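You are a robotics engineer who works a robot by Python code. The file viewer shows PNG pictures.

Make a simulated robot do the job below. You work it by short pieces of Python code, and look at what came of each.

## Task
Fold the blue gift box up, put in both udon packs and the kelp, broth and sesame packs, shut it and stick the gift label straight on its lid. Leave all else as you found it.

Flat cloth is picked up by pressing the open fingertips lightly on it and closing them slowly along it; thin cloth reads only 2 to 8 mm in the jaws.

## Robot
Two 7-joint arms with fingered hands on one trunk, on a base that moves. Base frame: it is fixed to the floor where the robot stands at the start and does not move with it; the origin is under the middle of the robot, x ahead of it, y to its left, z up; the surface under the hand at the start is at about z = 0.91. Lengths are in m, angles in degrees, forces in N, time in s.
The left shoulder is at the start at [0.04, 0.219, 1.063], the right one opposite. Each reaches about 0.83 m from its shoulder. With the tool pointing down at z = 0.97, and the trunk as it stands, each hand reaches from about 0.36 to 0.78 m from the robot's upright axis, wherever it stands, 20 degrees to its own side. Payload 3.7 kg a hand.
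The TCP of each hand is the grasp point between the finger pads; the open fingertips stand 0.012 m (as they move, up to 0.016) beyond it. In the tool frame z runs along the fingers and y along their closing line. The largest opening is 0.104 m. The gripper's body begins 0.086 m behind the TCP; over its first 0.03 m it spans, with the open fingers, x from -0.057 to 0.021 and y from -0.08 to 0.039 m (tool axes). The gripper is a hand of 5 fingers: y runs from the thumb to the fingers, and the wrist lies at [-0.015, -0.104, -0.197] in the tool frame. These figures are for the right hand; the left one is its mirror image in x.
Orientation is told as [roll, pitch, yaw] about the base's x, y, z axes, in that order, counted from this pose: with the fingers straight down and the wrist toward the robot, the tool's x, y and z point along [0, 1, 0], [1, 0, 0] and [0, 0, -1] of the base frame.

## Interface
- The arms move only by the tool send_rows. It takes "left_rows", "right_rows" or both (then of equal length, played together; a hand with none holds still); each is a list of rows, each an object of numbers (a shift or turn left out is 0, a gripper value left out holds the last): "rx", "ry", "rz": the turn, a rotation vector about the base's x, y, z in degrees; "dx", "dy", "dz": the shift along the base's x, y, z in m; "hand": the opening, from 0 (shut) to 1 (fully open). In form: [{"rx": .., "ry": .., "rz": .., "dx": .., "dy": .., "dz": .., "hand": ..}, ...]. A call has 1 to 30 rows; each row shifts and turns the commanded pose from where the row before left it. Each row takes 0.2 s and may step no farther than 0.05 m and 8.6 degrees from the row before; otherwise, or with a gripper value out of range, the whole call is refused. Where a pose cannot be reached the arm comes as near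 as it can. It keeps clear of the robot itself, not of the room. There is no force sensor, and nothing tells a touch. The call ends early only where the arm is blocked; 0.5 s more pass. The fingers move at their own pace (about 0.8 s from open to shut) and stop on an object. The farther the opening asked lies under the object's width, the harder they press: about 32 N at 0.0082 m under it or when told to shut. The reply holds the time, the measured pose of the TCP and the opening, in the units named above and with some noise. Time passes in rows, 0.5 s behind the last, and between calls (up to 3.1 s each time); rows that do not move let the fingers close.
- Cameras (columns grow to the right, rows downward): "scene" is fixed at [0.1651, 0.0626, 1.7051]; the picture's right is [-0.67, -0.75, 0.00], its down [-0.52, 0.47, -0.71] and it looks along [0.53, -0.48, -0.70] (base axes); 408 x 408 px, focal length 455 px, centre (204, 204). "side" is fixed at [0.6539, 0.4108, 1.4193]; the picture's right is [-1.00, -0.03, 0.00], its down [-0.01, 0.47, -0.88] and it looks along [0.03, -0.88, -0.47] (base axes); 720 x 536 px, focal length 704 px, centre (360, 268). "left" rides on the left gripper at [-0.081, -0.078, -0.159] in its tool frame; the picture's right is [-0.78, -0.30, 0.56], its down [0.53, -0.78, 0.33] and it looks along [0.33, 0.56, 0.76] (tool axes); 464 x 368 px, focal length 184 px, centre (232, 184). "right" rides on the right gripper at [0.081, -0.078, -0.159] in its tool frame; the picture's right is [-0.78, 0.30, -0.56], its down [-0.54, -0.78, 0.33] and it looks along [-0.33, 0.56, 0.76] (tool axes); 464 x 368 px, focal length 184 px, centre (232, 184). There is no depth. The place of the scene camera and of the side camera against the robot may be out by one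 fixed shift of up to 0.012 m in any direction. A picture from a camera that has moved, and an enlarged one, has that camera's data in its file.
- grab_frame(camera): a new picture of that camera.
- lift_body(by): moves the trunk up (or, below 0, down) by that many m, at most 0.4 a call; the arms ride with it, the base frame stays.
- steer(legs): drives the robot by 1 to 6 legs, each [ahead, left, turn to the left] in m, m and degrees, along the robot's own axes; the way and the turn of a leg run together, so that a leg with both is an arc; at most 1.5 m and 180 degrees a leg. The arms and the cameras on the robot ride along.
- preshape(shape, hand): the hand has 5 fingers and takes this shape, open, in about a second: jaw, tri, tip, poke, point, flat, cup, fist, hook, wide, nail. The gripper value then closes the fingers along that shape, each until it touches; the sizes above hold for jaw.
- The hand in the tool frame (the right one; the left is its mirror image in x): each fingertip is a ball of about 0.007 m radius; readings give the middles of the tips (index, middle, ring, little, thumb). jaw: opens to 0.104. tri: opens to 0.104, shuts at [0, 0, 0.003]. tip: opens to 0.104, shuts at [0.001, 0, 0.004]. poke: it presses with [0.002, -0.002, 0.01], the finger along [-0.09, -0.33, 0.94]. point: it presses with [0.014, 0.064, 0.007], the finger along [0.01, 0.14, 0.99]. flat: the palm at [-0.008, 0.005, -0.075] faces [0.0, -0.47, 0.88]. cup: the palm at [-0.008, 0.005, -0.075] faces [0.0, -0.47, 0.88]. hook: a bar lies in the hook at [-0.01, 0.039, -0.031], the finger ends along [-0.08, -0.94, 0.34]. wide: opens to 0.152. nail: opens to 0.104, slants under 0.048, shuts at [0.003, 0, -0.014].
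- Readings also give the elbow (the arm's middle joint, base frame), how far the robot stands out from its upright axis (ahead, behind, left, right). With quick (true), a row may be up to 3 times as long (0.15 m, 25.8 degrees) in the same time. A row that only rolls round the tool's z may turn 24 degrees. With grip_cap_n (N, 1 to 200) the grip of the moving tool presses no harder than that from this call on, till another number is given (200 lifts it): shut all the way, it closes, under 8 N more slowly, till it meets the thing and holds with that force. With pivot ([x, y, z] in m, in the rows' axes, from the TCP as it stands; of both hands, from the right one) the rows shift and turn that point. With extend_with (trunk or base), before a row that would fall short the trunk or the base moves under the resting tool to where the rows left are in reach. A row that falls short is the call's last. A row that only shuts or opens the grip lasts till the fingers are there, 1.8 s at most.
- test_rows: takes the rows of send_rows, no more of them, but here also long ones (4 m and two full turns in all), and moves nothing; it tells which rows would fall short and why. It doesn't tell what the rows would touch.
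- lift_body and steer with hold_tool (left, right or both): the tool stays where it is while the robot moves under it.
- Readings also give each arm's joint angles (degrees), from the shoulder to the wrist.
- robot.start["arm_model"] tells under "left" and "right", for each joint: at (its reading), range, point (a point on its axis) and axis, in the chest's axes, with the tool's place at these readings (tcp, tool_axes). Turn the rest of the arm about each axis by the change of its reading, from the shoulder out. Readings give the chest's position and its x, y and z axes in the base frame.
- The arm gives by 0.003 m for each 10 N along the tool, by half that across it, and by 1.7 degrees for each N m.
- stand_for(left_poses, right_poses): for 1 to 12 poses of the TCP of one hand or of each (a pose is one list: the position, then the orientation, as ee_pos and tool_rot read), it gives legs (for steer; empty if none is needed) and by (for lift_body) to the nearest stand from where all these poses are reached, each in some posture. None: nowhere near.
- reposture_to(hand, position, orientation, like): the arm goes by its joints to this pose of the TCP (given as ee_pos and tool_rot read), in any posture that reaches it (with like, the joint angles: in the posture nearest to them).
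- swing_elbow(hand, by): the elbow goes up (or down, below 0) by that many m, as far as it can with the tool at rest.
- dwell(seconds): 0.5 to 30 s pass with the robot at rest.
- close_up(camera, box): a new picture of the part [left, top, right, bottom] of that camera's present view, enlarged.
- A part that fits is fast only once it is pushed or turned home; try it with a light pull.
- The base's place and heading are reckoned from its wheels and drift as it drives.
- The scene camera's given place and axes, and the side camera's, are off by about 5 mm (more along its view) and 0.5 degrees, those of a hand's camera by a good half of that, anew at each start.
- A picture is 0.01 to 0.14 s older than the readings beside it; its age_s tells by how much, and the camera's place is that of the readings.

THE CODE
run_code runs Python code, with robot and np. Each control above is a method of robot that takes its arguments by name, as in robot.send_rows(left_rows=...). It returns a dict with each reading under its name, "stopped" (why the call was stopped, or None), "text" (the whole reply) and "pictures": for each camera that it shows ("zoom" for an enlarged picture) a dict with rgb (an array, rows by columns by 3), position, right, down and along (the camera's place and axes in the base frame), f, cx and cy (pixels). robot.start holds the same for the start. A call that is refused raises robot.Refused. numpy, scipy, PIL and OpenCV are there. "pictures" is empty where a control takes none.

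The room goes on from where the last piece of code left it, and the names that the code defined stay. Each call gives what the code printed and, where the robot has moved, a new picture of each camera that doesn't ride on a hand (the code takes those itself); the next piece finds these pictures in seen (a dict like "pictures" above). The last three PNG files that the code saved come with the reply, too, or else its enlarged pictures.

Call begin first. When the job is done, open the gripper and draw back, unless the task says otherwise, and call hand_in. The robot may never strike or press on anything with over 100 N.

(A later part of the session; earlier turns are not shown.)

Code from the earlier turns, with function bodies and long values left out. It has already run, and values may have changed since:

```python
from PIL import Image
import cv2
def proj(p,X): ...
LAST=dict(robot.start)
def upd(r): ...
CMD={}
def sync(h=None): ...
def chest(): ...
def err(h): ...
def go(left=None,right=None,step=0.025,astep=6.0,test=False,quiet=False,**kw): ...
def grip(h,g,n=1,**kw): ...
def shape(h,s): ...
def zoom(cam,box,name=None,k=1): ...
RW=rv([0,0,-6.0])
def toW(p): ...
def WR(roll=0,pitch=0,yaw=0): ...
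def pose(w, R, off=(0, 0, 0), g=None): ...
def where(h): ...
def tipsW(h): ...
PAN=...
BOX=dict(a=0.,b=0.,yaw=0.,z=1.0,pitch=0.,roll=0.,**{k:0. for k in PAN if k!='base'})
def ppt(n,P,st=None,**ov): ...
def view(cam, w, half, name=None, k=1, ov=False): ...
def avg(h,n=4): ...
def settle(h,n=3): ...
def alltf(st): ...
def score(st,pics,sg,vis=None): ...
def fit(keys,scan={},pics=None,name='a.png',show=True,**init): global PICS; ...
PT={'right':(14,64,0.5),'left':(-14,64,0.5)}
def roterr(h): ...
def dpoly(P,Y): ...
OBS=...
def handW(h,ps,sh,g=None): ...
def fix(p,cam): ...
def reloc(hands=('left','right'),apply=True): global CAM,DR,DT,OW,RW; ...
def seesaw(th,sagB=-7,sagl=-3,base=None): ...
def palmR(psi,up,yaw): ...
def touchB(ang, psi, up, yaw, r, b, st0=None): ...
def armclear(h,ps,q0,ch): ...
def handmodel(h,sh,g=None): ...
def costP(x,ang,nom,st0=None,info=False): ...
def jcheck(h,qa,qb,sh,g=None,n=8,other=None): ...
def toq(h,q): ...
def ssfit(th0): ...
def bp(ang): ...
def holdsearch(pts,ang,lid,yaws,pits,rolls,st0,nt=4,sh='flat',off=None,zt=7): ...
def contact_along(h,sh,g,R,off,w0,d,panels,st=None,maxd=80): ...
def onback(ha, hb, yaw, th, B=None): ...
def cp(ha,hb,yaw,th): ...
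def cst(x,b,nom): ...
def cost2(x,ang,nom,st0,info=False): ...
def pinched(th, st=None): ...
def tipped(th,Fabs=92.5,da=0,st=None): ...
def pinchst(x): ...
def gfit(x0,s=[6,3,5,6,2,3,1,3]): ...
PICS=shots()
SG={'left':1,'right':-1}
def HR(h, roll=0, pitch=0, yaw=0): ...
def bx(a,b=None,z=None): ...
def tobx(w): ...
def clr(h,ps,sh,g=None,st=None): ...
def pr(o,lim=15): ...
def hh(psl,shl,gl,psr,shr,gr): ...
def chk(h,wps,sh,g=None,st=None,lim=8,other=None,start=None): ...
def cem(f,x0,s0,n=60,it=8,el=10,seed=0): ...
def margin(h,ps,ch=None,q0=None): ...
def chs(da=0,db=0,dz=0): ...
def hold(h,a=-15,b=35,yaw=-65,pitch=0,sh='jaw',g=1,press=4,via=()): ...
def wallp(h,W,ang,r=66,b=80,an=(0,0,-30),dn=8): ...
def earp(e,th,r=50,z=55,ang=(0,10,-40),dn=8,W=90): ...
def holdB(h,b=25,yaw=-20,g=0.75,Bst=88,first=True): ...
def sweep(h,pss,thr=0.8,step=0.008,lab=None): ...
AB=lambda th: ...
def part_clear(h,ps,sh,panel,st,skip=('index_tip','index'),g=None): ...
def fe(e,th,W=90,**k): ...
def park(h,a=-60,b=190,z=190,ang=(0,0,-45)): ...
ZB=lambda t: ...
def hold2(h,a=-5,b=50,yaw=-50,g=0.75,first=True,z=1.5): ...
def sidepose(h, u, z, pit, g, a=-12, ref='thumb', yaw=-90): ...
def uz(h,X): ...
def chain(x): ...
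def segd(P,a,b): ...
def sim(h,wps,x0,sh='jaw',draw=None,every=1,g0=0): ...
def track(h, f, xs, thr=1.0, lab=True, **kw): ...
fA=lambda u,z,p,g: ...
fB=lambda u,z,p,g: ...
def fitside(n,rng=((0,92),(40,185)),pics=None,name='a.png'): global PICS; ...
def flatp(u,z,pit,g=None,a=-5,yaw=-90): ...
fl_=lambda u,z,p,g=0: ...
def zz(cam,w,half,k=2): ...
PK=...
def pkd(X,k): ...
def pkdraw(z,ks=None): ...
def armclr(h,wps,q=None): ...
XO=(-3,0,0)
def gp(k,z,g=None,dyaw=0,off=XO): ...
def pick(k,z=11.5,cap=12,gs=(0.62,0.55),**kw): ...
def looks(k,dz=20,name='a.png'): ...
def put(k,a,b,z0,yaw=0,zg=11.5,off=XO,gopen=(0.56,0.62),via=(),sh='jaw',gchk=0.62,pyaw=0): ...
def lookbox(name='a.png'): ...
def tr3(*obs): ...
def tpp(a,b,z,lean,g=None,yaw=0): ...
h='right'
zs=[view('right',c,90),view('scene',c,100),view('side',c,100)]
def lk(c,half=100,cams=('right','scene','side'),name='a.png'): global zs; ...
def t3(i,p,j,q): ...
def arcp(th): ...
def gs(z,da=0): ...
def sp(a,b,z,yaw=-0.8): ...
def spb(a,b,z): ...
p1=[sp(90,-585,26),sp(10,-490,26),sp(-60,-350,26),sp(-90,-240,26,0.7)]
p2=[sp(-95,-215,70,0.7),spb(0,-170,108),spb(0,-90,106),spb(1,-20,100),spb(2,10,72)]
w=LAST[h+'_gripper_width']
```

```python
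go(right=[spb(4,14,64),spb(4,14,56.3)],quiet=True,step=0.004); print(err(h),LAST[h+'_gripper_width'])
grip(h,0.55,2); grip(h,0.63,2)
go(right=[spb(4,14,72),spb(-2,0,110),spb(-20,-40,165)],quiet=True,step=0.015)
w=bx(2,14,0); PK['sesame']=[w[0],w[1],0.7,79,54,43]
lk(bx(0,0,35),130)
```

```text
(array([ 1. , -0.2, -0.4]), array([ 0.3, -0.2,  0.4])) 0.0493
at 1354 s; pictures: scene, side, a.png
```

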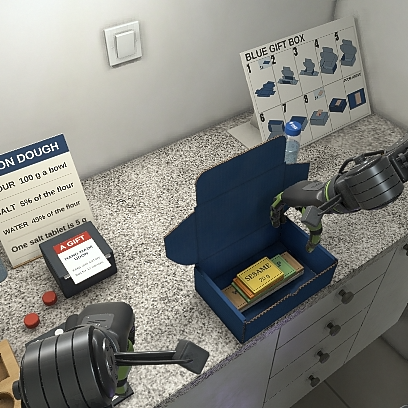

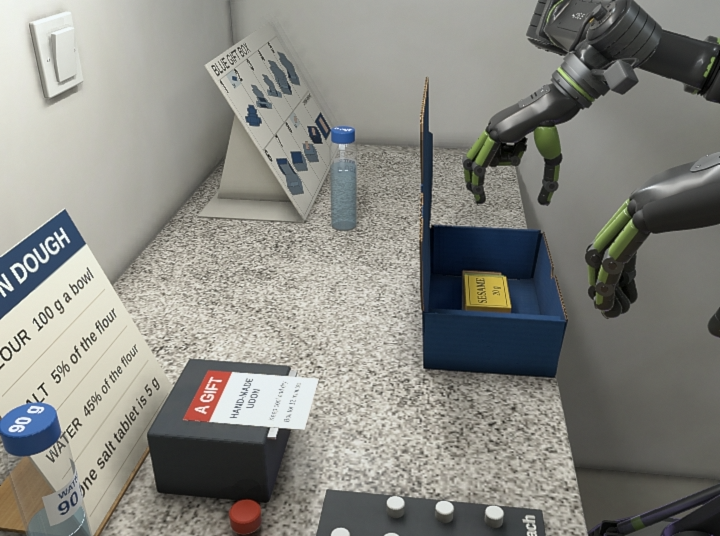

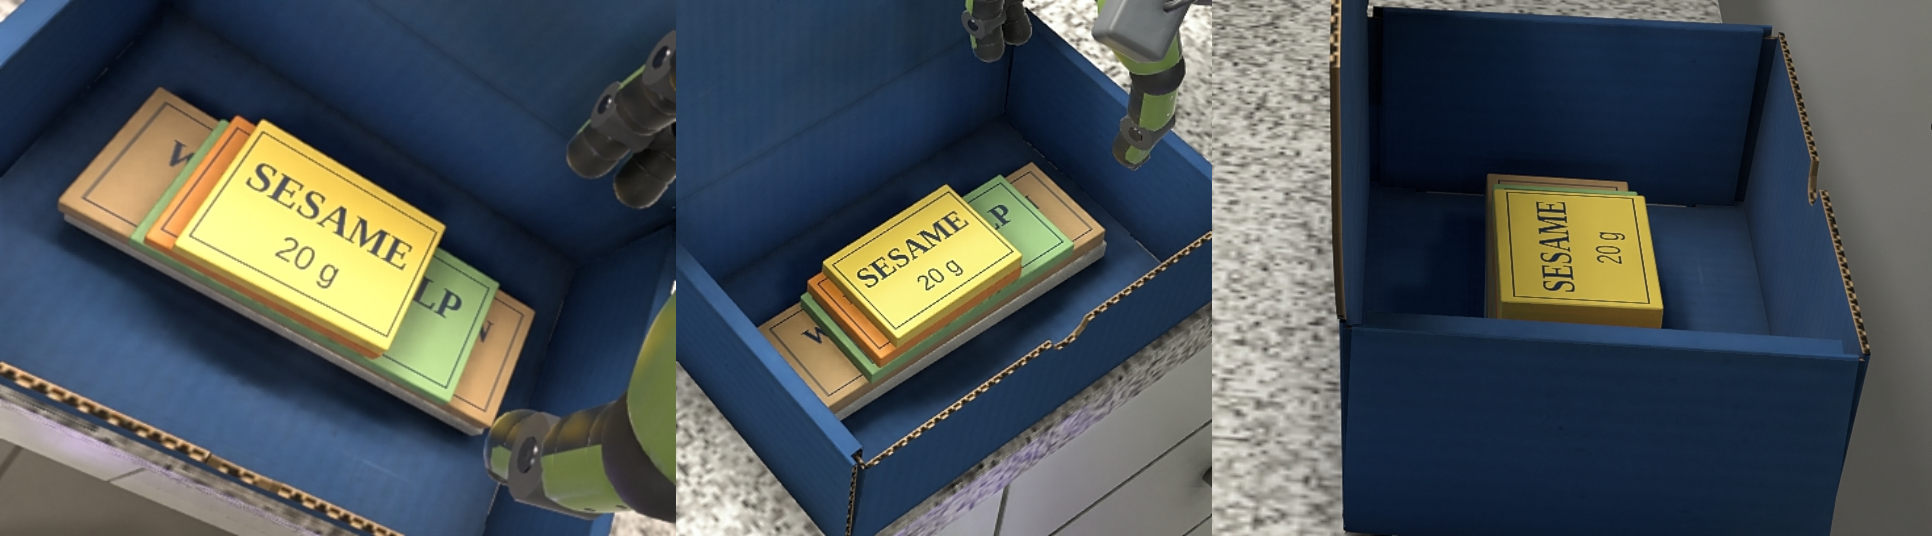

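```python
print(PAN['WL'][3]); print(PAN['B']); print(PAN['F'])
path=[pose(bx(-50,-130,210),WR(0,-10,5)),pose([-90,-420,220],WR(0,-35,-10))]
chk(h,path,'tri',0.63,lim=30); print(armclr(h,path))
go(right=path,quiet=True)
z=view('right',[240,-480,110],200,k=3); Image.fromarray(z['im']).save('a.png')
```

```text
[(155, 108.5), (158, 123), (166, 137), (178, 150), (196, 164), (219, 177), (270, 177), (294, 108.5)]
('base', (76, 0), (1, 0), [(76, -116.5), (153.5, -116.5), (153.5, 116.5), (76, 116.5)])
('base', (-76, 0), (-1, 0), [(-76, -116.5), (-153, -116.5), (-153, 116.5), (-76, 116.5)])
path right {} ik 1.7 [ 98.  84. -80. 140.  37. -72.  72.] 
{'wall': 27}
at 1358 s; pictures: scene, side, a.png
```

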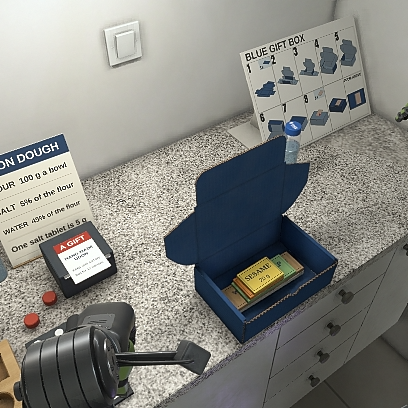

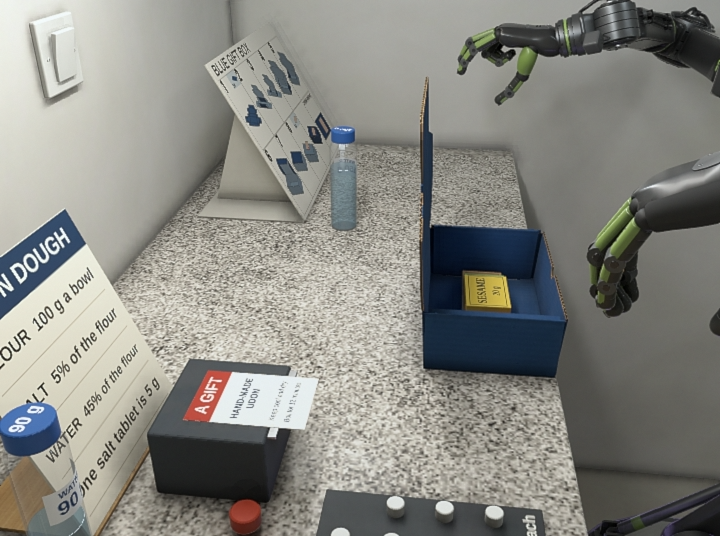

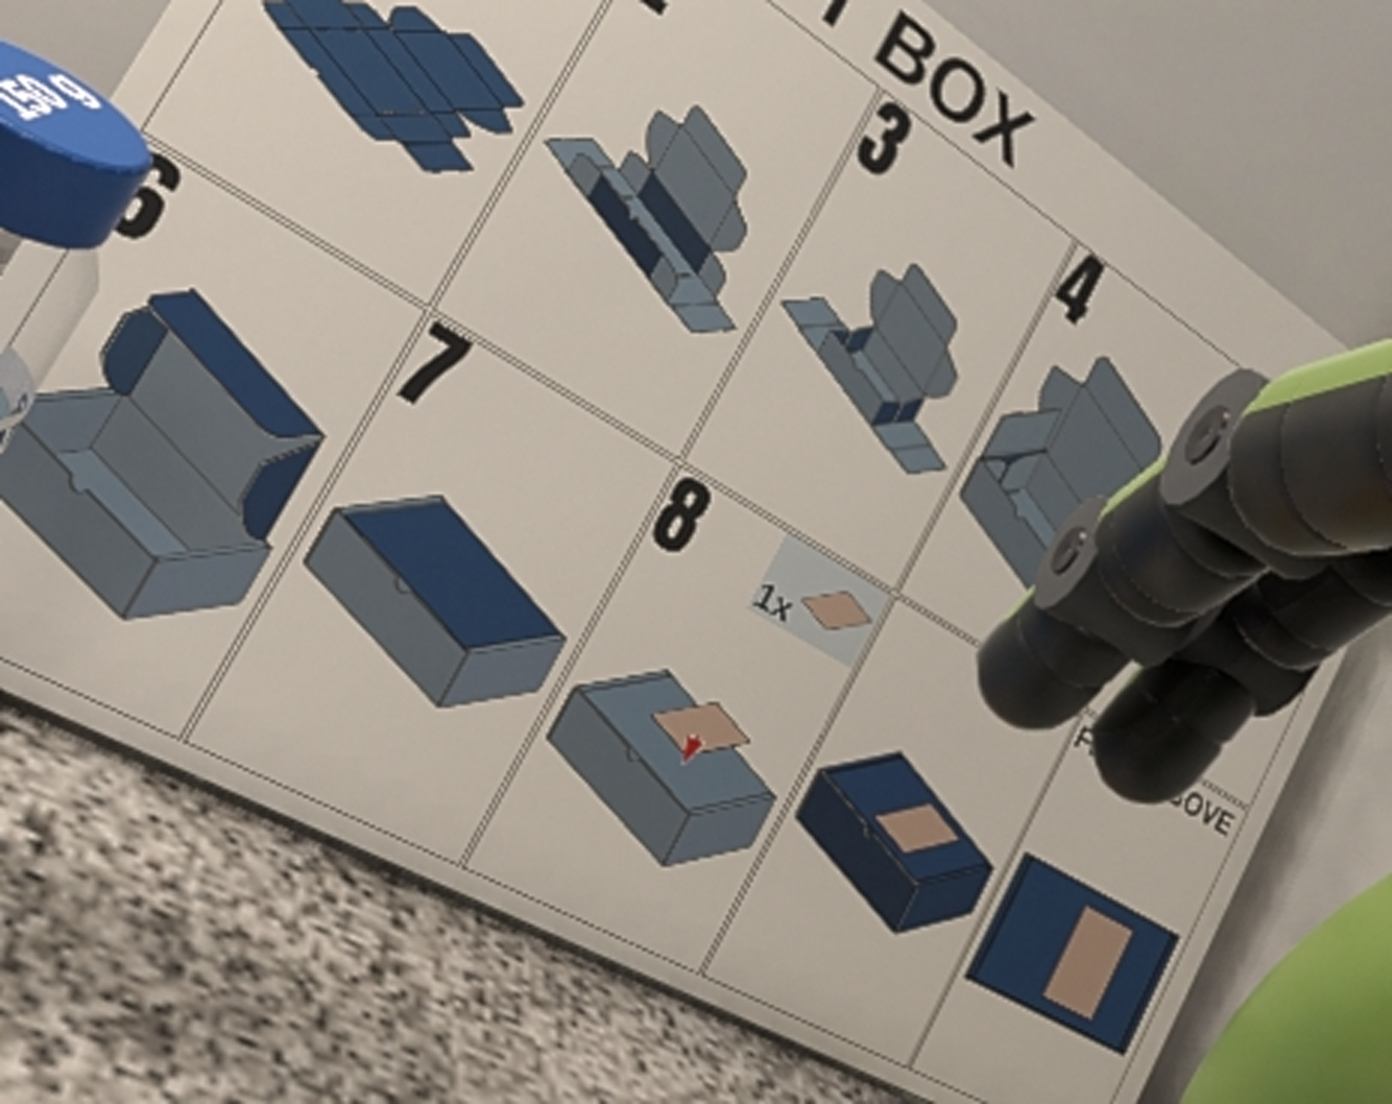

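```python
ray=z['along']+z['right']*(1075/3-z['cx'])/z['f']+z['down']*(950/3-z['cy'])/z['f']
p=fix(robot.grab_frame(camera='right')['pictures']['right'],'right')
u,v=proj(p,z['position']+ray*0.3)
zc=zoom('right',[u-39,v-31,u+39,v+31])
im=cv2.resize(np.asarray(zc['rgb']).astype(np.uint8),None,fx=3,fy=3,interpolation=cv2.INTER_CUBIC); Image.fromarray(im).save('a.png'); print(im.shape)
```

```text
(1104, 1392, 3)
at 1358 s; pictures: a.png
```

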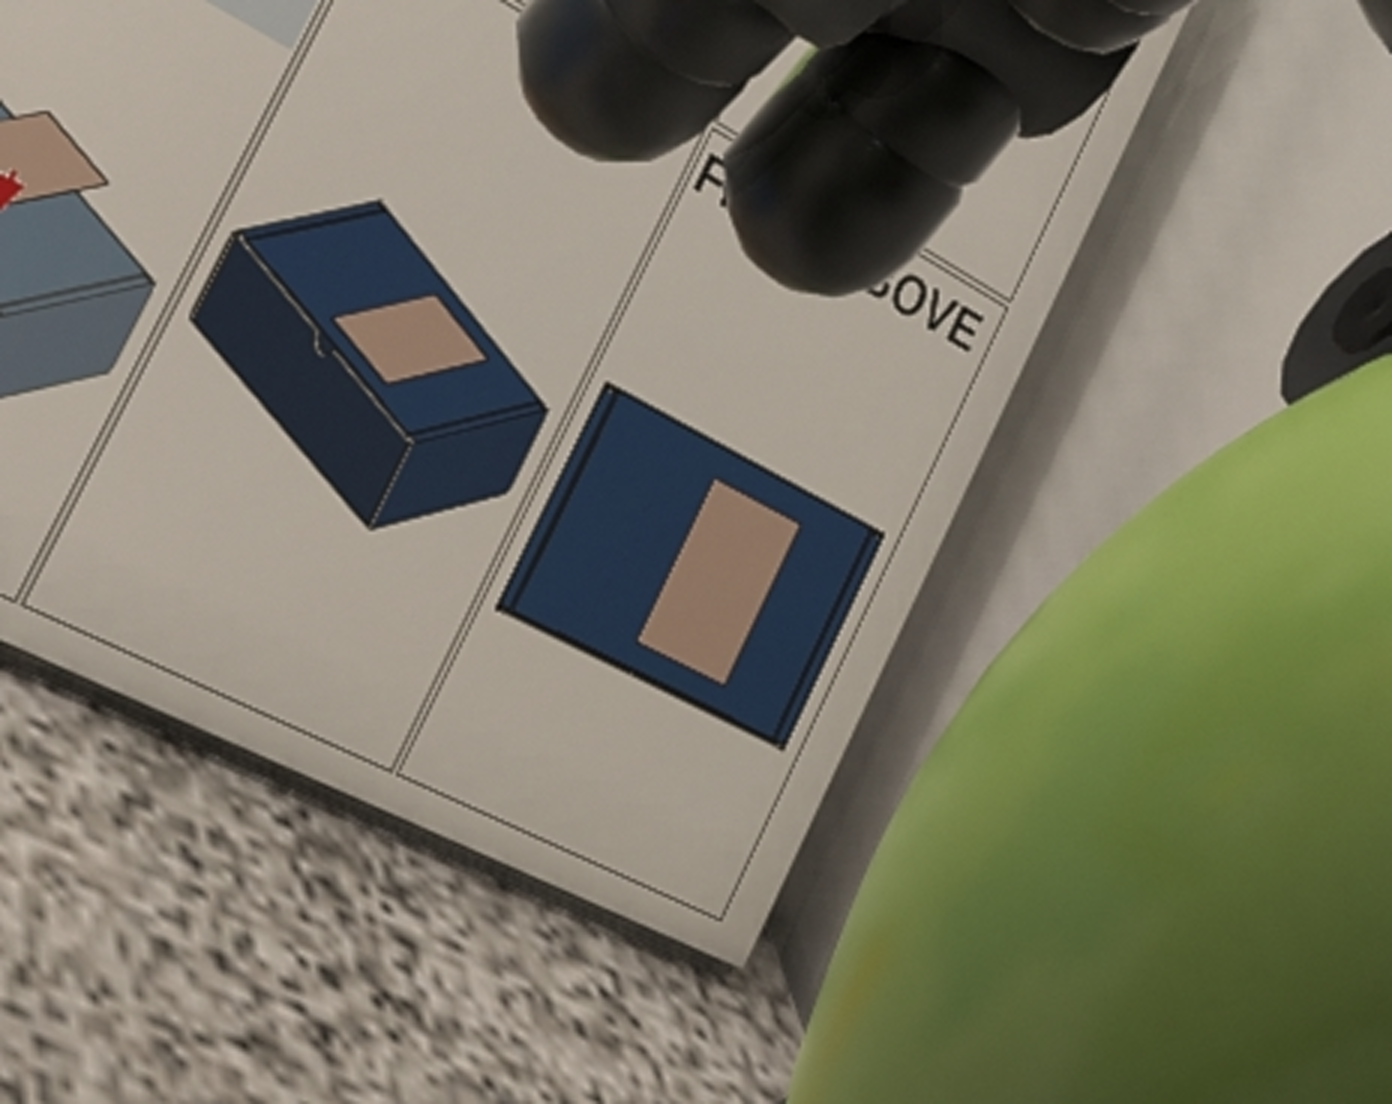

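```python
Hm=cv2.getPerspectiveTransform(np.float32([[607,382],[884,534],[783,750],[496,608]]),np.float32([[77.5,120.5],[77.5,-120.5],[-77.5,-120.5],[-77.5,120.5]]))
L=cv2.perspectiveTransform(np.float32([[[715,479],[800,525],[723,684],[639,641]]]),Hm)[0]; print(np.round(L,1),L.mean(0))
src='''
def wingp(h,W,th=None,s=100,d=50,ang=(0,-20,-70),n=-8,**ov):
    k='WL' if h=='left' else 'WR'; ov=dict(ov,**{k:W})
    if th is not None: ov['lid']=th
    return pose(ppt(k,[153.5+s,SG[h]*(108.5+d),n],**ov),HR(h,*ang),PT[h])
def flapp(h,T,th=None,r=50,b=60,ang=(0,-20,-70),n=-8,**ov):
    ov=dict(ov,T=T)
    if th is not None: ov['lid']=th
    return pose(ppt('T',[301+r,SG[h]*b,n],**ov),HR(h,*ang),PT[h])
def lidp(h,th=None,s=100,b=30,ang=(0,-50,-25),n=8,**ov):
    if th is not None: ov=dict(ov,lid=th)
    return pose(ppt('lid',[153.5+s,SG[h]*b,n],**ov),HR(h,*ang),PT[h])
def oclr(h,ps,sh,st,touch,g=None):
    # least clearance of everything but the touching fingertip
    N,X,r=handW(h,ps,sh,g); T=alltf(dict(BOX,**st)); best=(999,'','')
    for n in PAN:
        d=dpoly(PAN[n][3],(X-T[n][1])@T[n][0])-1-r
        if n in touch:
            tip=X[N=='index_tip'][0]; dist=np.linalg.norm(X-tip,axis=1); d=np.where(np.isin(N,['index','index_tip']),d+np.maximum(0,14-0.25*dist)+(dist<8)*20,d)
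        i=d.argmin(); best=min(best,(round(float(d[i]),1),n,str(N[i])))
    for n,f in OBS.items():
        d=f(X)-r-(20 if n=='bottle' else 0); i=d.argmin(); best=min(best,(round(float(d[i]),1),n,str(N[i])))
    return best
'''
open('lib9.py','w').write(src); exec(compile(src,'lib9.py','exec'))
CH0=chs(-65,80,0); print(np.round(toW(CH0[0])))
for pit in (0,-20,-40):
  for yaw in (-40,-60,-80):
    ang=(0,pit,yaw); hh_='left'
    cl=[oclr(hh_,wingp(hh_,W,s=105,d=52,ang=ang),'point',{'WL':W},['WL']) for W in (0,30,60,95)]
    mg=[round(margin(hh_,wingp(hh_,W,s=105,d=52,ang=ang),CH0)[0]) for W in (0,95)]
    print(ang,cl,mg)
```

```text
[[ 56.3  17.3]
 [ 56.4 -57. ]
 [-56.9 -55.8]
 [-56.4  16. ]] [ -0.15890598 -19.88445   ]
[-610.  -18.  253.]
(0, 0, -40) [(5.6, 'WL', 'index'), (7.7, 'WL', 'index'), (10.1, 'WL', 'index'), (12.3, 'WL', 'index')] [49, 40]
(0, 0, -60) [(6.9, 'WL', 'index'), (9.1, 'WL', 'index'), (11.2, 'WL', 'index'), (12.8, 'WL', 'index')] [43, 47]
(0, 0, -80) [(8.3, 'WL', 'index'), (10.4, 'WL', 'index'), (12.0, 'WL', 'index'), (12.8, 'WL', 'index')] [28, 37]
(0, -20, -40) [(1.2, 'WL', 'index'), (5.7, 'WL', 'index'), (11.0, 'WL', 'index'), (15.2, 'WL', 'index')] [42, 26]
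(0, -20, -60) [(4.0, 'WL', 'index'), (9.1, 'WL', 'index'), (14.0, 'WL', 'index'), (16.0, 'WL', 'index')] [49, 44]
(0, -20, -80) [(7.4, 'WL', 'index'), (12.4, 'WL', 'index'), (15.3, 'WL', 'index'), (16.3, 'WL', 'index')] [33, 38]
(0, -40, -40) [(2.1, 'WL', 'index'), (2.9, 'WL', 'index'), (11.9, 'WL', 'index'), (16.9, 'WL', 'index')] [37, 21]
(0, -40, -60) [(1.9, 'WL', 'index'), (8.7, 'WL', 'index'), (15.3, 'WL', 'index'), (18.2, 'WL', 'index')] [42, 41]
(0, -40, -80) [(5.6, 'WL', 'index'), (14.1, 'WL', 'index'), (17.1, 'WL', 'index'), (18.7, 'WL', 'index')] [32, 36]
at 1358 s; pictures: none, as the robot has not moved
```

```python
print('prop (left) vs right wing / flap')
for pit in (-20,-35,-50,-60):
  for yaw in (-15,-35,-50):
    ang=(0,pit,yaw); ps=lidp('left',s=95,b=20,ang=ang)
    print(ang,oclr('left',ps,'point',{'WR':100},['lid']),oclr('left',ps,'point',{'T':105},['lid']),oclr('left',ps,'point',{'T':105,'WL':50,'WR':50},['lid']),round(margin('left',ps,CH0)[0]),hh(ps,'point',None,wingp('right',100,s=105,d=52,ang=(0,-20,-80)),'point',None))
print('flap right')
for pit in (10,0,-20,-40):
  for yaw in (-50,-70,-90):
    ang=(0,pit,yaw); hh_='right'
    cl=[oclr(hh_,flapp(hh_,T,r=52,b=65,ang=ang),'point',{'T':T,'WL':55,'WR':55},['T']) for T in (0,30,60,100)]
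    mg=[round(margin(hh_,flapp(hh_,T,r=52,b=65,ang=ang),CH0)[0]) for T in (0,100)]
    print(ang,cl,mg)
```

```text
prop (left) vs right wing / flap
(0, -20, -15) (16.3, 'lid', 'index') (-9.1, 'T', 'middle') (-9.1, 'T', 'middle') 27 (120, 'thumb_tip', 'index_tip')
(0, -20, -35) (13.1, 'lid', 'little') (-8.3, 'T', 'little') (-8.3, 'T', 'little') 33 (122, 'index_tip', 'index_tip')
(0, -20, -50) (-7.4, 'lid', 'little') (-8.8, 'T', 'middle') (-8.8, 'T', 'middle') 43 (122, 'index_tip', 'index_tip')
(0, -35, -15) (18.0, 'lid', 'index') (-9.3, 'T', 'ring') (-9.3, 'T', 'ring') 21 (121, 'thumb_tip', 'index_tip')
(0, -35, -35) (15.8, 'lid', 'little') (-9.8, 'T', 'ring') (-9.8, 'T', 'ring') 27 (122, 'index_tip', 'index_tip')
(0, -35, -50) (-5.4, 'lid', 'little') (-10.0, 'T', 'palm') (-10.0, 'T', 'palm') 38 (122, 'index_tip', 'index_tip')
(0, -50, -15) (19.3, 'lid', 'index') (5.1, 'T', 'index') (5.1, 'T', 'index') 21 (121, 'index', 'index_tip')
(0, -50, -35) (15.1, 'lid', 'little') (-4.5, 'T', 'palm') (-4.5, 'T', 'palm') 27 (122, 'index_tip', 'index_tip')
(0, -50, -50) (-6.1, 'lid', 'little') (-6.1, 'lid', 'little') (-15.6, 'WL', 'palm') 39 (122, 'index_tip', 'index_tip')
(0, -60, -15) (19.8, 'lid', 'index') (16.6, 'T', 'index') (16.6, 'T', 'index') 25 (121, 'index', 'index_tip')
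(0, -60, -35) (12.8, 'lid', 'little') (10.3, 'T', 'palm') (9.2, 'WL', 'palm') 31 (122, 'index_tip', 'index_tip')
(0, -60, -50) (-8.0, 'lid', 'little') (-8.0, 'lid', 'little') (-16.3, 'WL', 'palm') 42 (122, 'index_tip', 'index_tip')
flap right
(0, 10, -50) [(7.5, 'T', 'index'), (11.8, 'T', 'thumb_tip'), (19.1, 'T', 'index'), (20.4, 'T', 'index')] [28, 35]
(0, 10, -70) [(7.3, 'T', 'thumb_tip'), (12.1, 'T', 'thumb_tip'), (19.3, 'T', 'index'), (20.4, 'T', 'index')] [18, 30]
(0, 10, -90) [(7.6, 'T', 'thumb_tip'), (15.8, 'T', 'thumb_tip'), (19.3, 'T', 'index'), (20.4, 'T', 'index')] [-31, 20]
(0, 0, -50) [(5.0, 'T', 'index'), (8.5, 'T', 'thumb_tip'), (16.1, 'T', 'thumb_tip'), (20.4, 'T', 'index')] [39, 46]
(0, 0, -70) [(5.5, 'T', 'thumb_tip'), (8.7, 'T', 'thumb_tip'), (17.5, 'T', 'thumb_tip'), (20.3, 'T', 'index')] [28, 39]
(0, 0, -90) [(4.9, 'T', 'thumb_tip'), (12.5, 'T', 'thumb_tip'), (19.2, 'T', 'index'), (20.2, 'T', 'index')] [-24, 25]
(0, -20, -50) [(0.0, 'T', 'index'), (6.7, 'T', 'thumb_tip'), (8.1, 'T', 'thumb_tip'), (19.4, 'T', 'index')] [58, 38]
(0, -20, -70) [(2.3, 'T', 'thumb_tip'), (0.3, 'T', 'thumb_tip'), (6.4, 'T', 'thumb_tip'), (16.6, 'T', 'thumb_tip')] [43, 45]
(0, -20, -90) [(-0.4, 'T', 'thumb_tip'), (5.0, 'T', 'thumb_tip'), (10.6, 'T', 'thumb_tip'), (13.6, 'T', 'ring')] [-11, 31]
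(0, -40, -50) [(1.5, 'T', 'index'), (2.0, 'T', 'index'), (5.2, 'T', 'thumb_tip'), (10.2, 'T', 'middle')] [48, 32]
(0, -40, -70) [(-2.2, 'T', 'index'), (0.7, 'T', 'thumb_tip'), (-1.7, 'T', 'thumb_tip'), (4.5, 'T', 'thumb_tip')] [46, 45]
(0, -40, -90) [(-2.8, 'T', 'thumb_tip'), (-2.1, 'T', 'thumb_tip'), (-0.7, 'T', 'thumb_tip'), (-3.7, 'WR', 'middle')] [-2, 32]
at 1358 s; pictures: none, as the robot has not moved
```

```python
path=[pose([-110,-330,230],WR(0,-10,15)),pose([-130,-280,230],WR(0,0,35))]
chk('right',path,'tri',0.63,lim=30); print(armclr('right',path))
go(right=path,quiet=True)
r=upd(robot.steer(legs=[[-0.065,0.08,0]])); print(r['stopped']); sync()
print(np.round(toW(chest()[0])),where('left'),where('right'))
```

```text
path right {} ik 0.0 [104.  59. -72. 118.  96. -80.  26.] 
{'wall': 28}
None
left W [-268.7  412.9  239.8] [ -0.2  -0.1 -30. ] err [0. 0. 0.] [0. 0. 0.] q [84.6, 97.9, -47.9, 107.1, 112.6, -88.6, -12.7] w 0.0499
right W [-194.2 -197.2  230. ] [ 0.  -0.1 35.2] err [0. 0. 0.] [0. 0. 0.] q [107.1, 59.5, -73.9, 117.9, 96.7, -79.0, 26.7] w 0.065
[-609.  -17.  252.] None None
at 1362 s; pictures: scene, side
```

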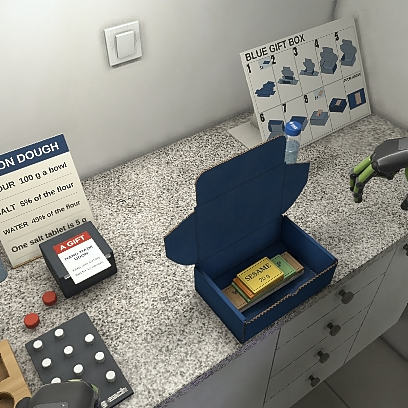

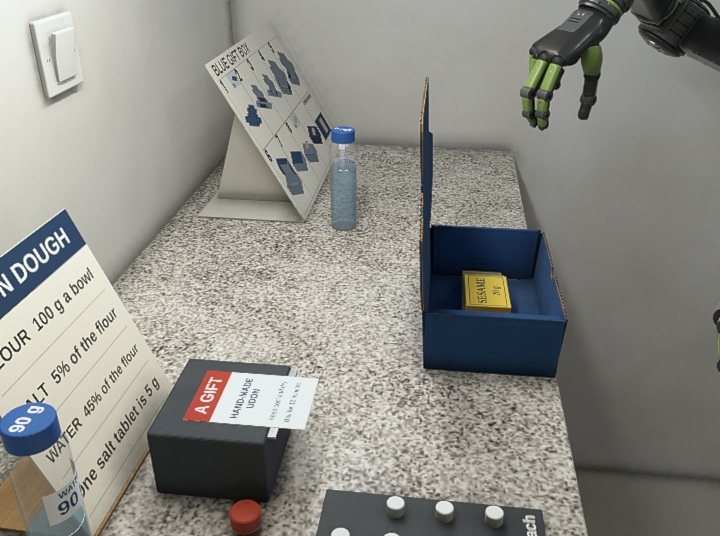

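```python
pl=park('left',-30,230,190,(0,0,-40)); pr_=park('right',-30,230,190,(0,0,-40))
chk('left',[pl],'jaw',0.5,lim=30); chk('right',[pr_],'tri',0.63,lim=30)
go(left=pl,right=pr_,quiet=True)
for hh_ in ('left','right'):
    shape(hh_,'point'); print(hh_,LAST[hh_+'_fingertips'],LAST[hh_+'_gripper_width'])
sync(); reloc()
for hh_ in ('left','right'): settle(hh_,4)
fit(['a','b','yaw','F','B','lid','WL','WR','T'])
```

```text
path left {} ik 0.2 [ 84.  59. -55. 108.  90. -83.   9.] 
path right {} ik 0.0 [ 99.  62. -76. 104.  98. -73.   3.] 
left [[-0.0141, 0.0653, -0.0012], [0.01, -0.0074, -0.056], [0.0253, -0.0104, -0.0579], [0.0383, -0.0114, -0.0599], [-0.0191, 0.0312, -0.0253]] 0.0
right [[0.0141, 0.0634, -0.0004], [-0.0099, -0.008, -0.0552], [-0.0244, -0.0108, -0.0571], [-0.038, -0.011, -0.0619], [0.0192, 0.0334, -0.0285]] 0.0
left n 7839 scale 1.0009 dz 0.3 shift [-0.1  0.2] rot -0.11 at [-53.   8.]
right n 12838 scale 1.0029 dz 1.0 shift [ 1.5 -1.4] rot -0.19 at [ -16. -270.]
W correction [ 1.  -0.7  0. ] -0.07 deg
BOX {'a': -104.5, 'b': -22.9, 'yaw': 0.8, 'F': 88.7, 'B': 86.0, 'FL': 94.1, 'FR': 97.3, 'BL': 94.2, 'BR': 91.5, 'lid': 1.3, 'WL': 2.6, 'WR': 2.0, 'T': 0.2, 'L': 88.0, 'SL': 88.8, 'IL': 89.3, 'R': 90.0, 'SR': 89.8, 'IR': 89.9}
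at 1372 s; pictures: scene, side, a.png
```

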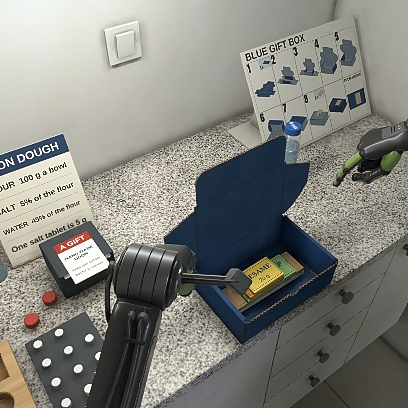

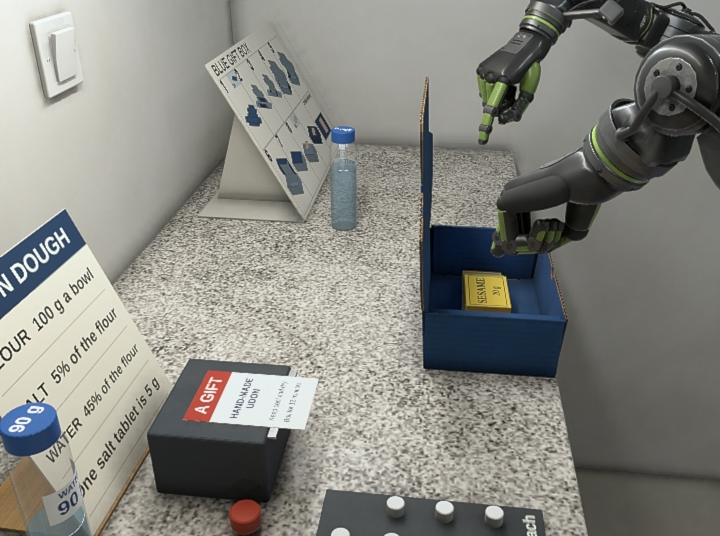

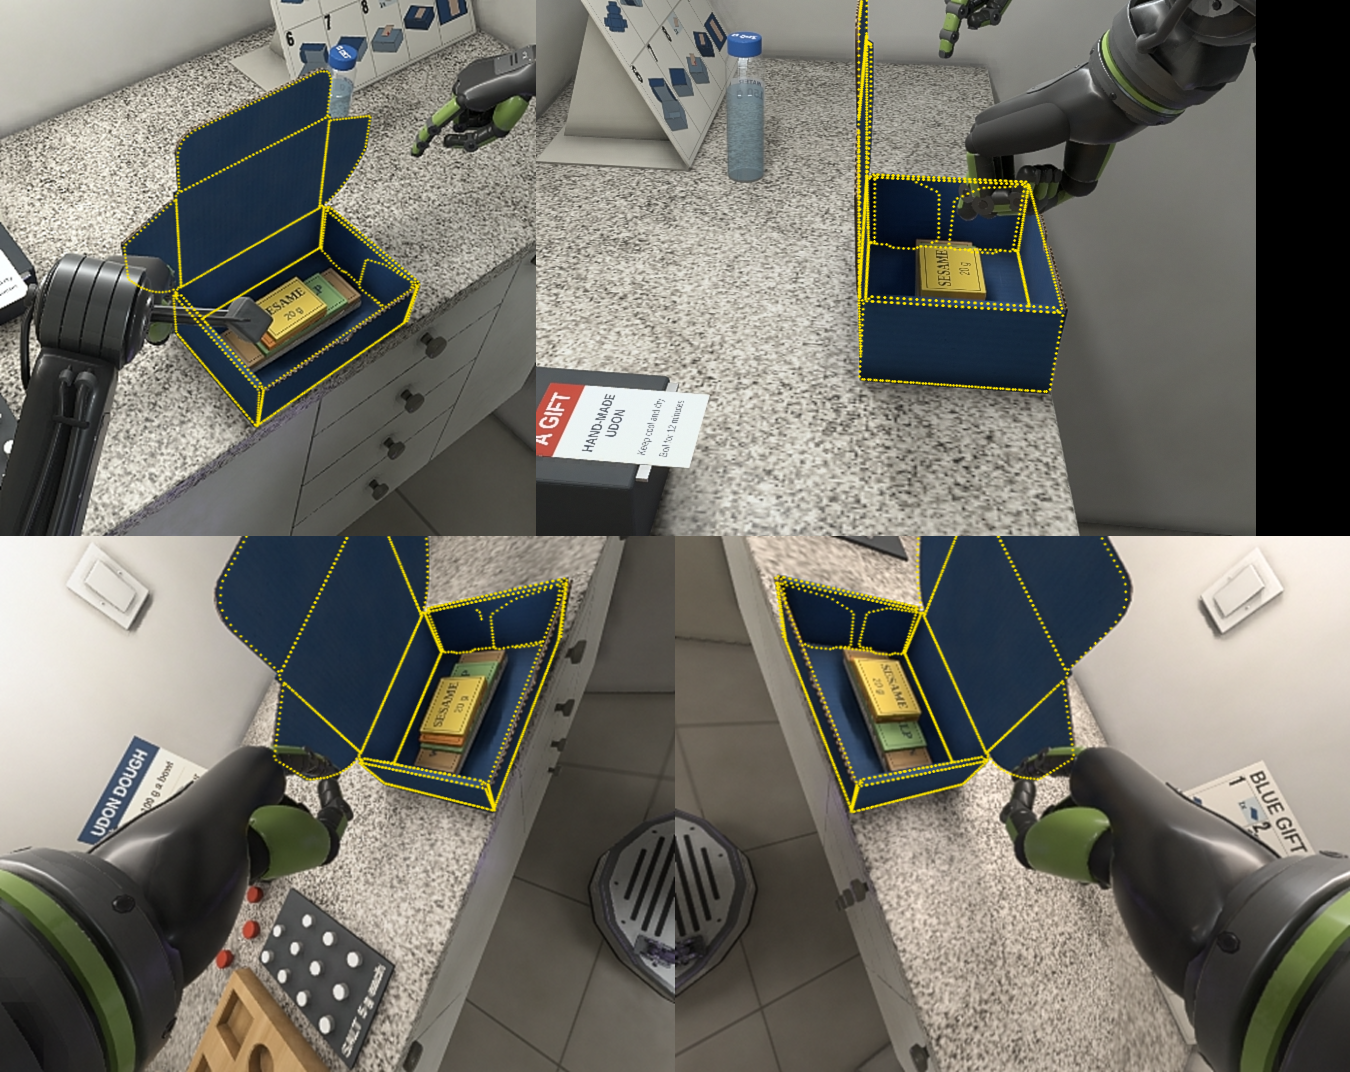

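```python
PA=(0,-58,-20); FA=(0,5,-60)
lp=[pose(bx(-30,130,190),HR('left',0,-35,-30),PT['left']),lidp('left',s=95,b=20,ang=PA,n=70),lidp('left',s=95,b=20,ang=PA,n=12)]
chk('left',lp,'point',lim=25); print(armclr('left',lp))
f0=flapp('right',0,r=53,b=70,ang=FA,n=-16)
rp=[pose(bx(10,-200,300),HR('right',0,0,-50),PT['right']),(f0[0]+RW@np.array([0,-0.03,0.05]),f0[1]),f0]
chk('right',rp,'point',lim=25,other=(lp[-1],'point',None)); print(armclr('right',rp))
for T in (0,20,40,60,80,100):
    ps=flapp('right',T,r=53,b=70,ang=FA); print(T,oclr('right',ps,'point',{'T':T},['T']),hh(lp[-1],'point',None,ps,'point',None),oclr('left',lp[-1],'point',{'T':T},['lid']))
go(left=lp,test=True); go(right=rp,test=True);
```

```text
path left {'lid': (4, 'index_tip')} ik 8.4 [ 31.  29. -45. 121. -22. -46.  57.] 
{}
path right {'T': (6, 'index')} ik 0.1 [108.  21. -74.  47. 105. -90. -30.] (128, 'index_tip', 'index_tip')
{}
0 (7.4, 'T', 'index') (126, 'index_tip', 'index_tip') (23.4, 'lid', 'index')
20 (10.8, 'T', 'thumb_tip') (125, 'index_tip', 'index_tip') (23.4, 'lid', 'index')
40 (14.6, 'T', 'thumb_tip') (120, 'index', 'index_tip') (23.4, 'lid', 'index')
60 (18.9, 'T', 'index') (112, 'index', 'index_tip') (23.4, 'lid', 'index')
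80 (20.2, 'T', 'index') (104, 'index', 'index_tip') (23.4, 'lid', 'index')
100 (20.4, 'T', 'index') (95, 'index', 'index_tip') (18.6, 'T', 'palm')
every row is in reach
left fingertips at the last pose, as now bent (base frame): [[0.582, -0.382, 1.084], [0.515, -0.324, 1.055], [0.516, -0.308, 1.055], [0.518, -0.295, 1.057], [0.544, -0.369, 1.071]]
every row is in reach
right fingertips at the last pose, as now bent (base frame): [[0.604, -0.478, 1.19], [0.587, -0.545, 1.254], [0.598, -0.555, 1.259], [0.608, -0.561, 1.263], [0.585, -0.5, 1.22]]
at 1372 s; pictures: scene, side
```

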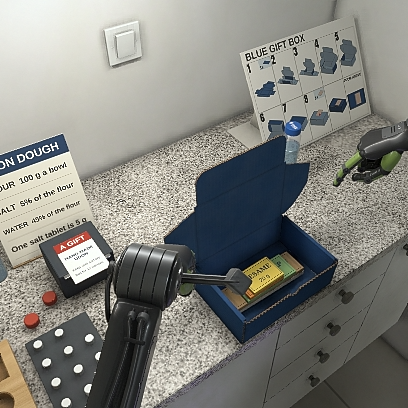

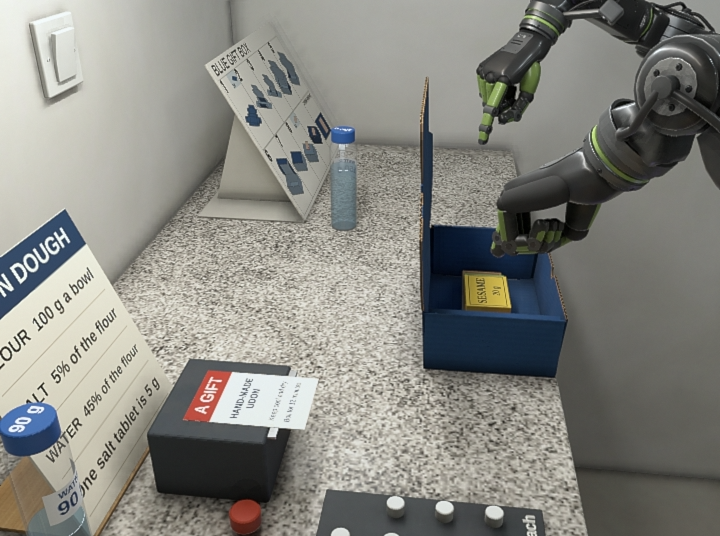

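```python
PA=(0,-58,-25)
lp=[pose(bx(15,135,185),HR('left',0,-30,-38),PT['left']),lidp('left',s=95,b=30,ang=(0,-55,-30),n=40),lidp('left',s=95,b=20,ang=PA,n=14)]
chk('left',lp,'point',lim=25); print(oclr('left',lp[-1],'point',{'T':100},['lid']))
go(left=lp,quiet=True,step=0.02); go(right=rp,quiet=True,step=0.02)
for hh_ in ('left','right'): settle(hh_,4)
go(left=lidp('left',s=95,b=20,ang=PA,n=10),right=f0,quiet=True)
where('left'); where('right')
lk(bx(75,0,220),170,cams=('side','scene','left'))
```

```text
path left {'lid': (6, 'index_tip')} ik 0.0 [ 30.  31. -43. 120. -15. -39.  54.] 
(16.9, 'T', 'palm')
left W [-54.   24.2 120.2] [ -0. -58. -24.] err [ 0.6 -0.7  0.5] [-0.  -0.   0.2] q [31.1, 31.4, -42.8, 120.3, -15.1, -39.0, 54.2] w 0.0
right W [ -17.1 -153.   284.6] [-0.1  4.8 60.7] err [-1.2  0.9  0.7] [ 0.1 -0.2 -0.1] q [108.8, 21.4, -74.6, 48.1, 105.3, -90.1, -28.6] w 0.0961
at 1386 s; pictures: scene, side, a.png
```

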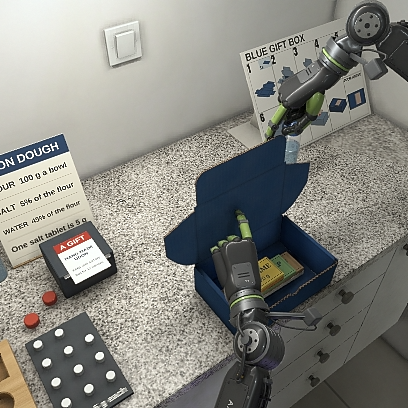

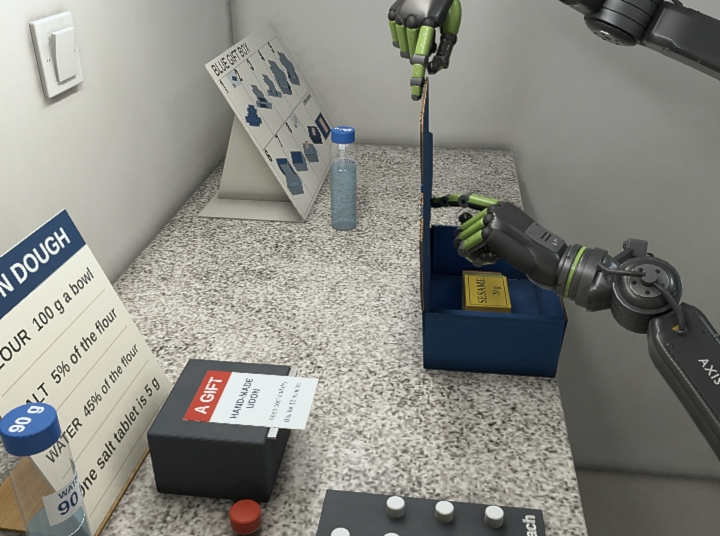

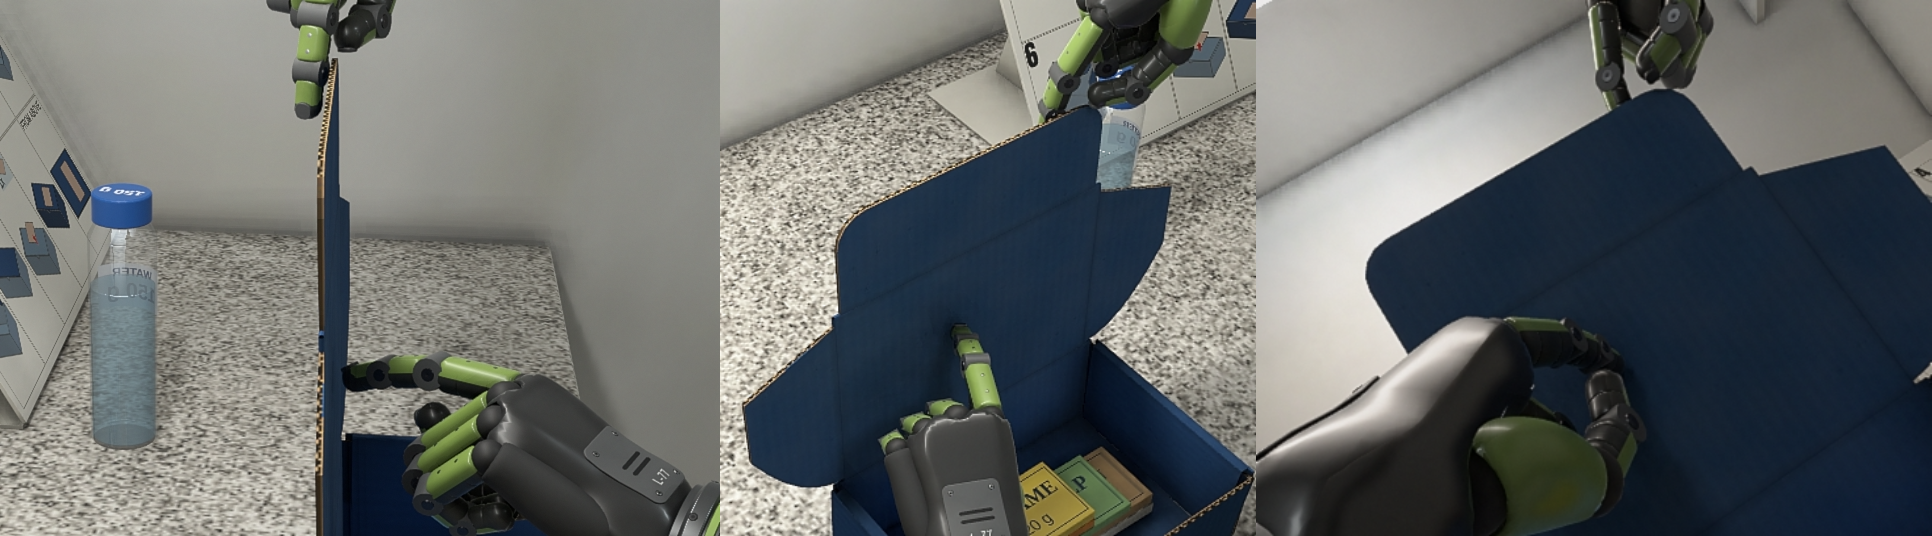

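```python
Ts=[0,10,20,30,40,50]
sweep('right',[flapp('right',T,th=2.5,r=53,b=70,ang=FA) for T in Ts],lab=Ts); print(np.round(roterr('left'),2))
fit(['a','b','yaw','B','lid','T'],scan={'T':(20,70)},T=50)
```

```text
[(0, 0.23), (10, 0.28), (20, 0.35), (30, 0.55), (40, 0.55), (50, 0.66)]
[ 0.09 -0.05 -0.11]
BOX {'a': -109.9, 'b': -14.9, 'yaw': -8.9, 'F': 88.7, 'B': 84.1, 'FL': 94.1, 'FR': 97.3, 'BL': 94.2, 'BR': 91.5, 'lid': 9.4, 'WL': 2.6, 'WR': 2.0, 'T': 41.0, 'L': 88.0, 'SL': 88.8, 'IL': 89.3, 'R': 90.0, 'SR': 89.8, 'IR': 89.9}
at 1391 s; pictures: scene, side, a.png
```

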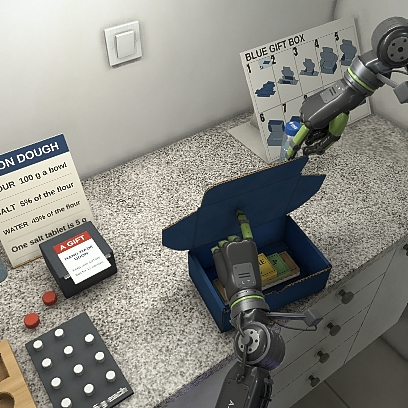

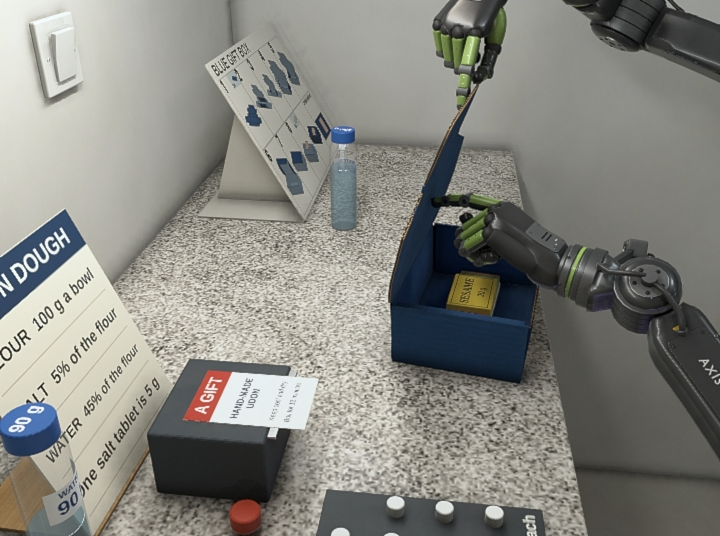

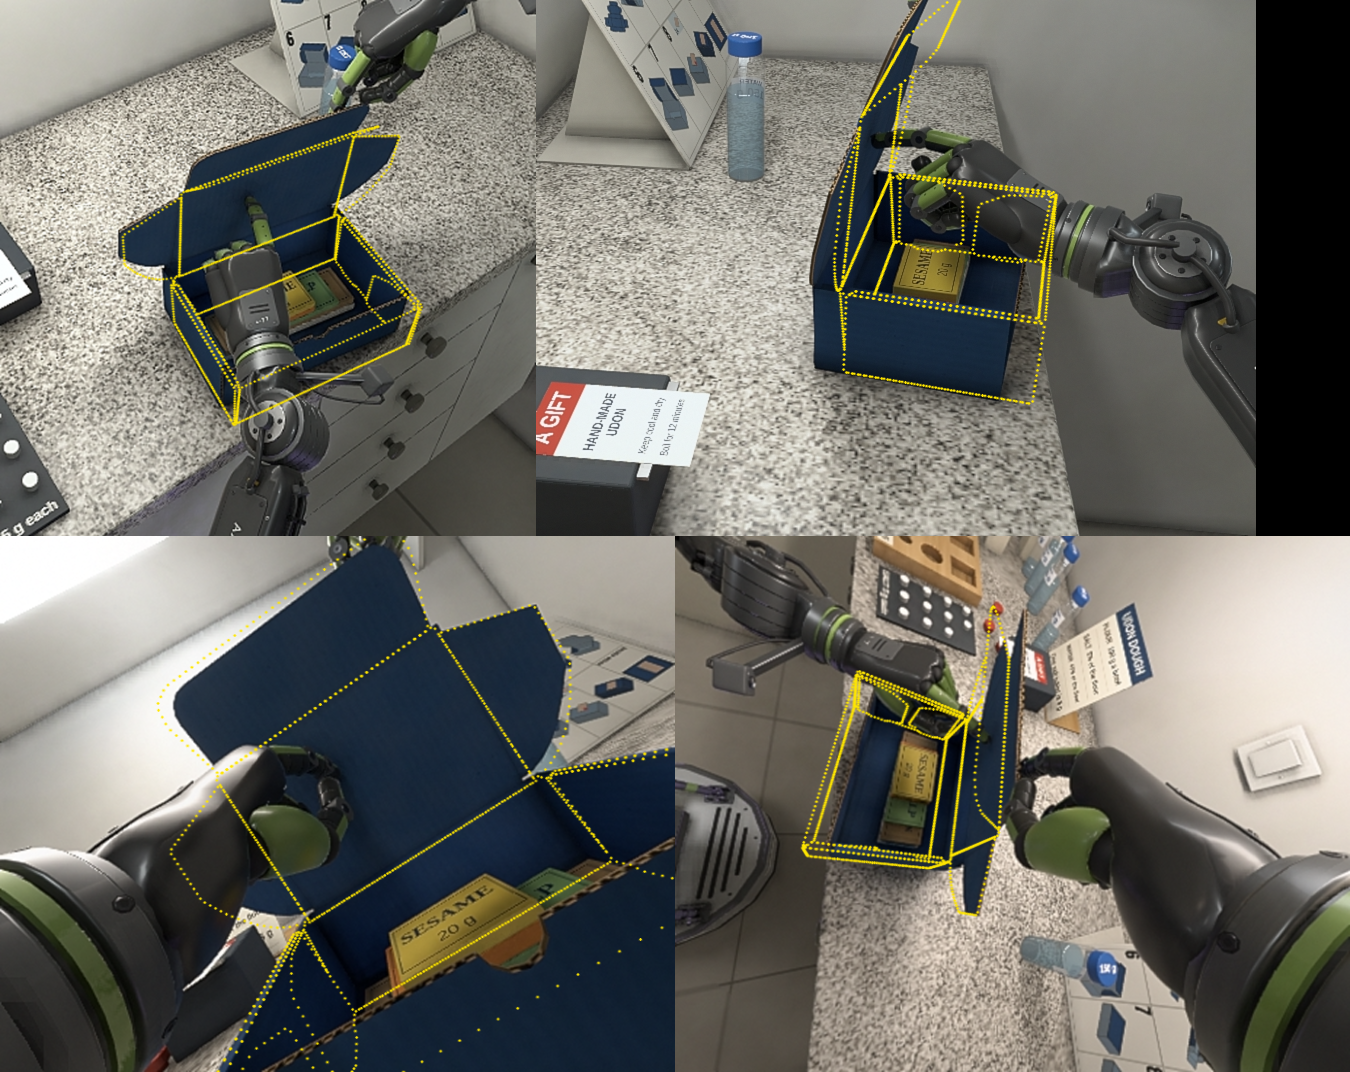

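```python
best=max((score(dict(BOX,a=a,b=b,yaw=y,B=86,lid=l,T=t),PICS,6.0),a,b,y,l,t) for a in (-95,-88,-81) for b in (-25,-18) for y in (-15,-11) for l in (12,18) for t in (5,15))
print(best)
fit(['a','b','yaw','B','F','lid','T','WL','WR'],pics=PICS,a=best[1],b=best[2],yaw=best[3],B=86,lid=best[4],T=best[5])
fit(['a','b','yaw','B','F','lid','T','WL','WR'],pics=PICS)
```

```text
(np.float64(1854.7232002848427), -88, -18, -11, 18, 5)
BOX {'a': -87.6, 'b': -18.7, 'yaw': -9.7, 'F': 89.4, 'B': 84.7, 'FL': 94.1, 'FR': 97.3, 'BL': 94.2, 'BR': 91.5, 'lid': 17.9, 'WL': 2.5, 'WR': 2.1, 'T': 7.6, 'L': 88.0, 'SL': 88.8, 'IL': 89.3, 'R': 90.0, 'SR': 89.8, 'IR': 89.9}
BOX {'a': -87.3, 'b': -19.2, 'yaw': -9.7, 'F': 89.4, 'B': 84.7, 'FL': 94.1, 'FR': 97.3, 'BL': 94.2, 'BR': 91.5, 'lid': 18.0, 'WL': 2.5, 'WR': 2.1, 'T': 7.7, 'L': 88.0, 'SL': 88.8, 'IL': 89.3, 'R': 90.0, 'SR': 89.8, 'IR': 89.9}
at 1391 s; pictures: a.png
```

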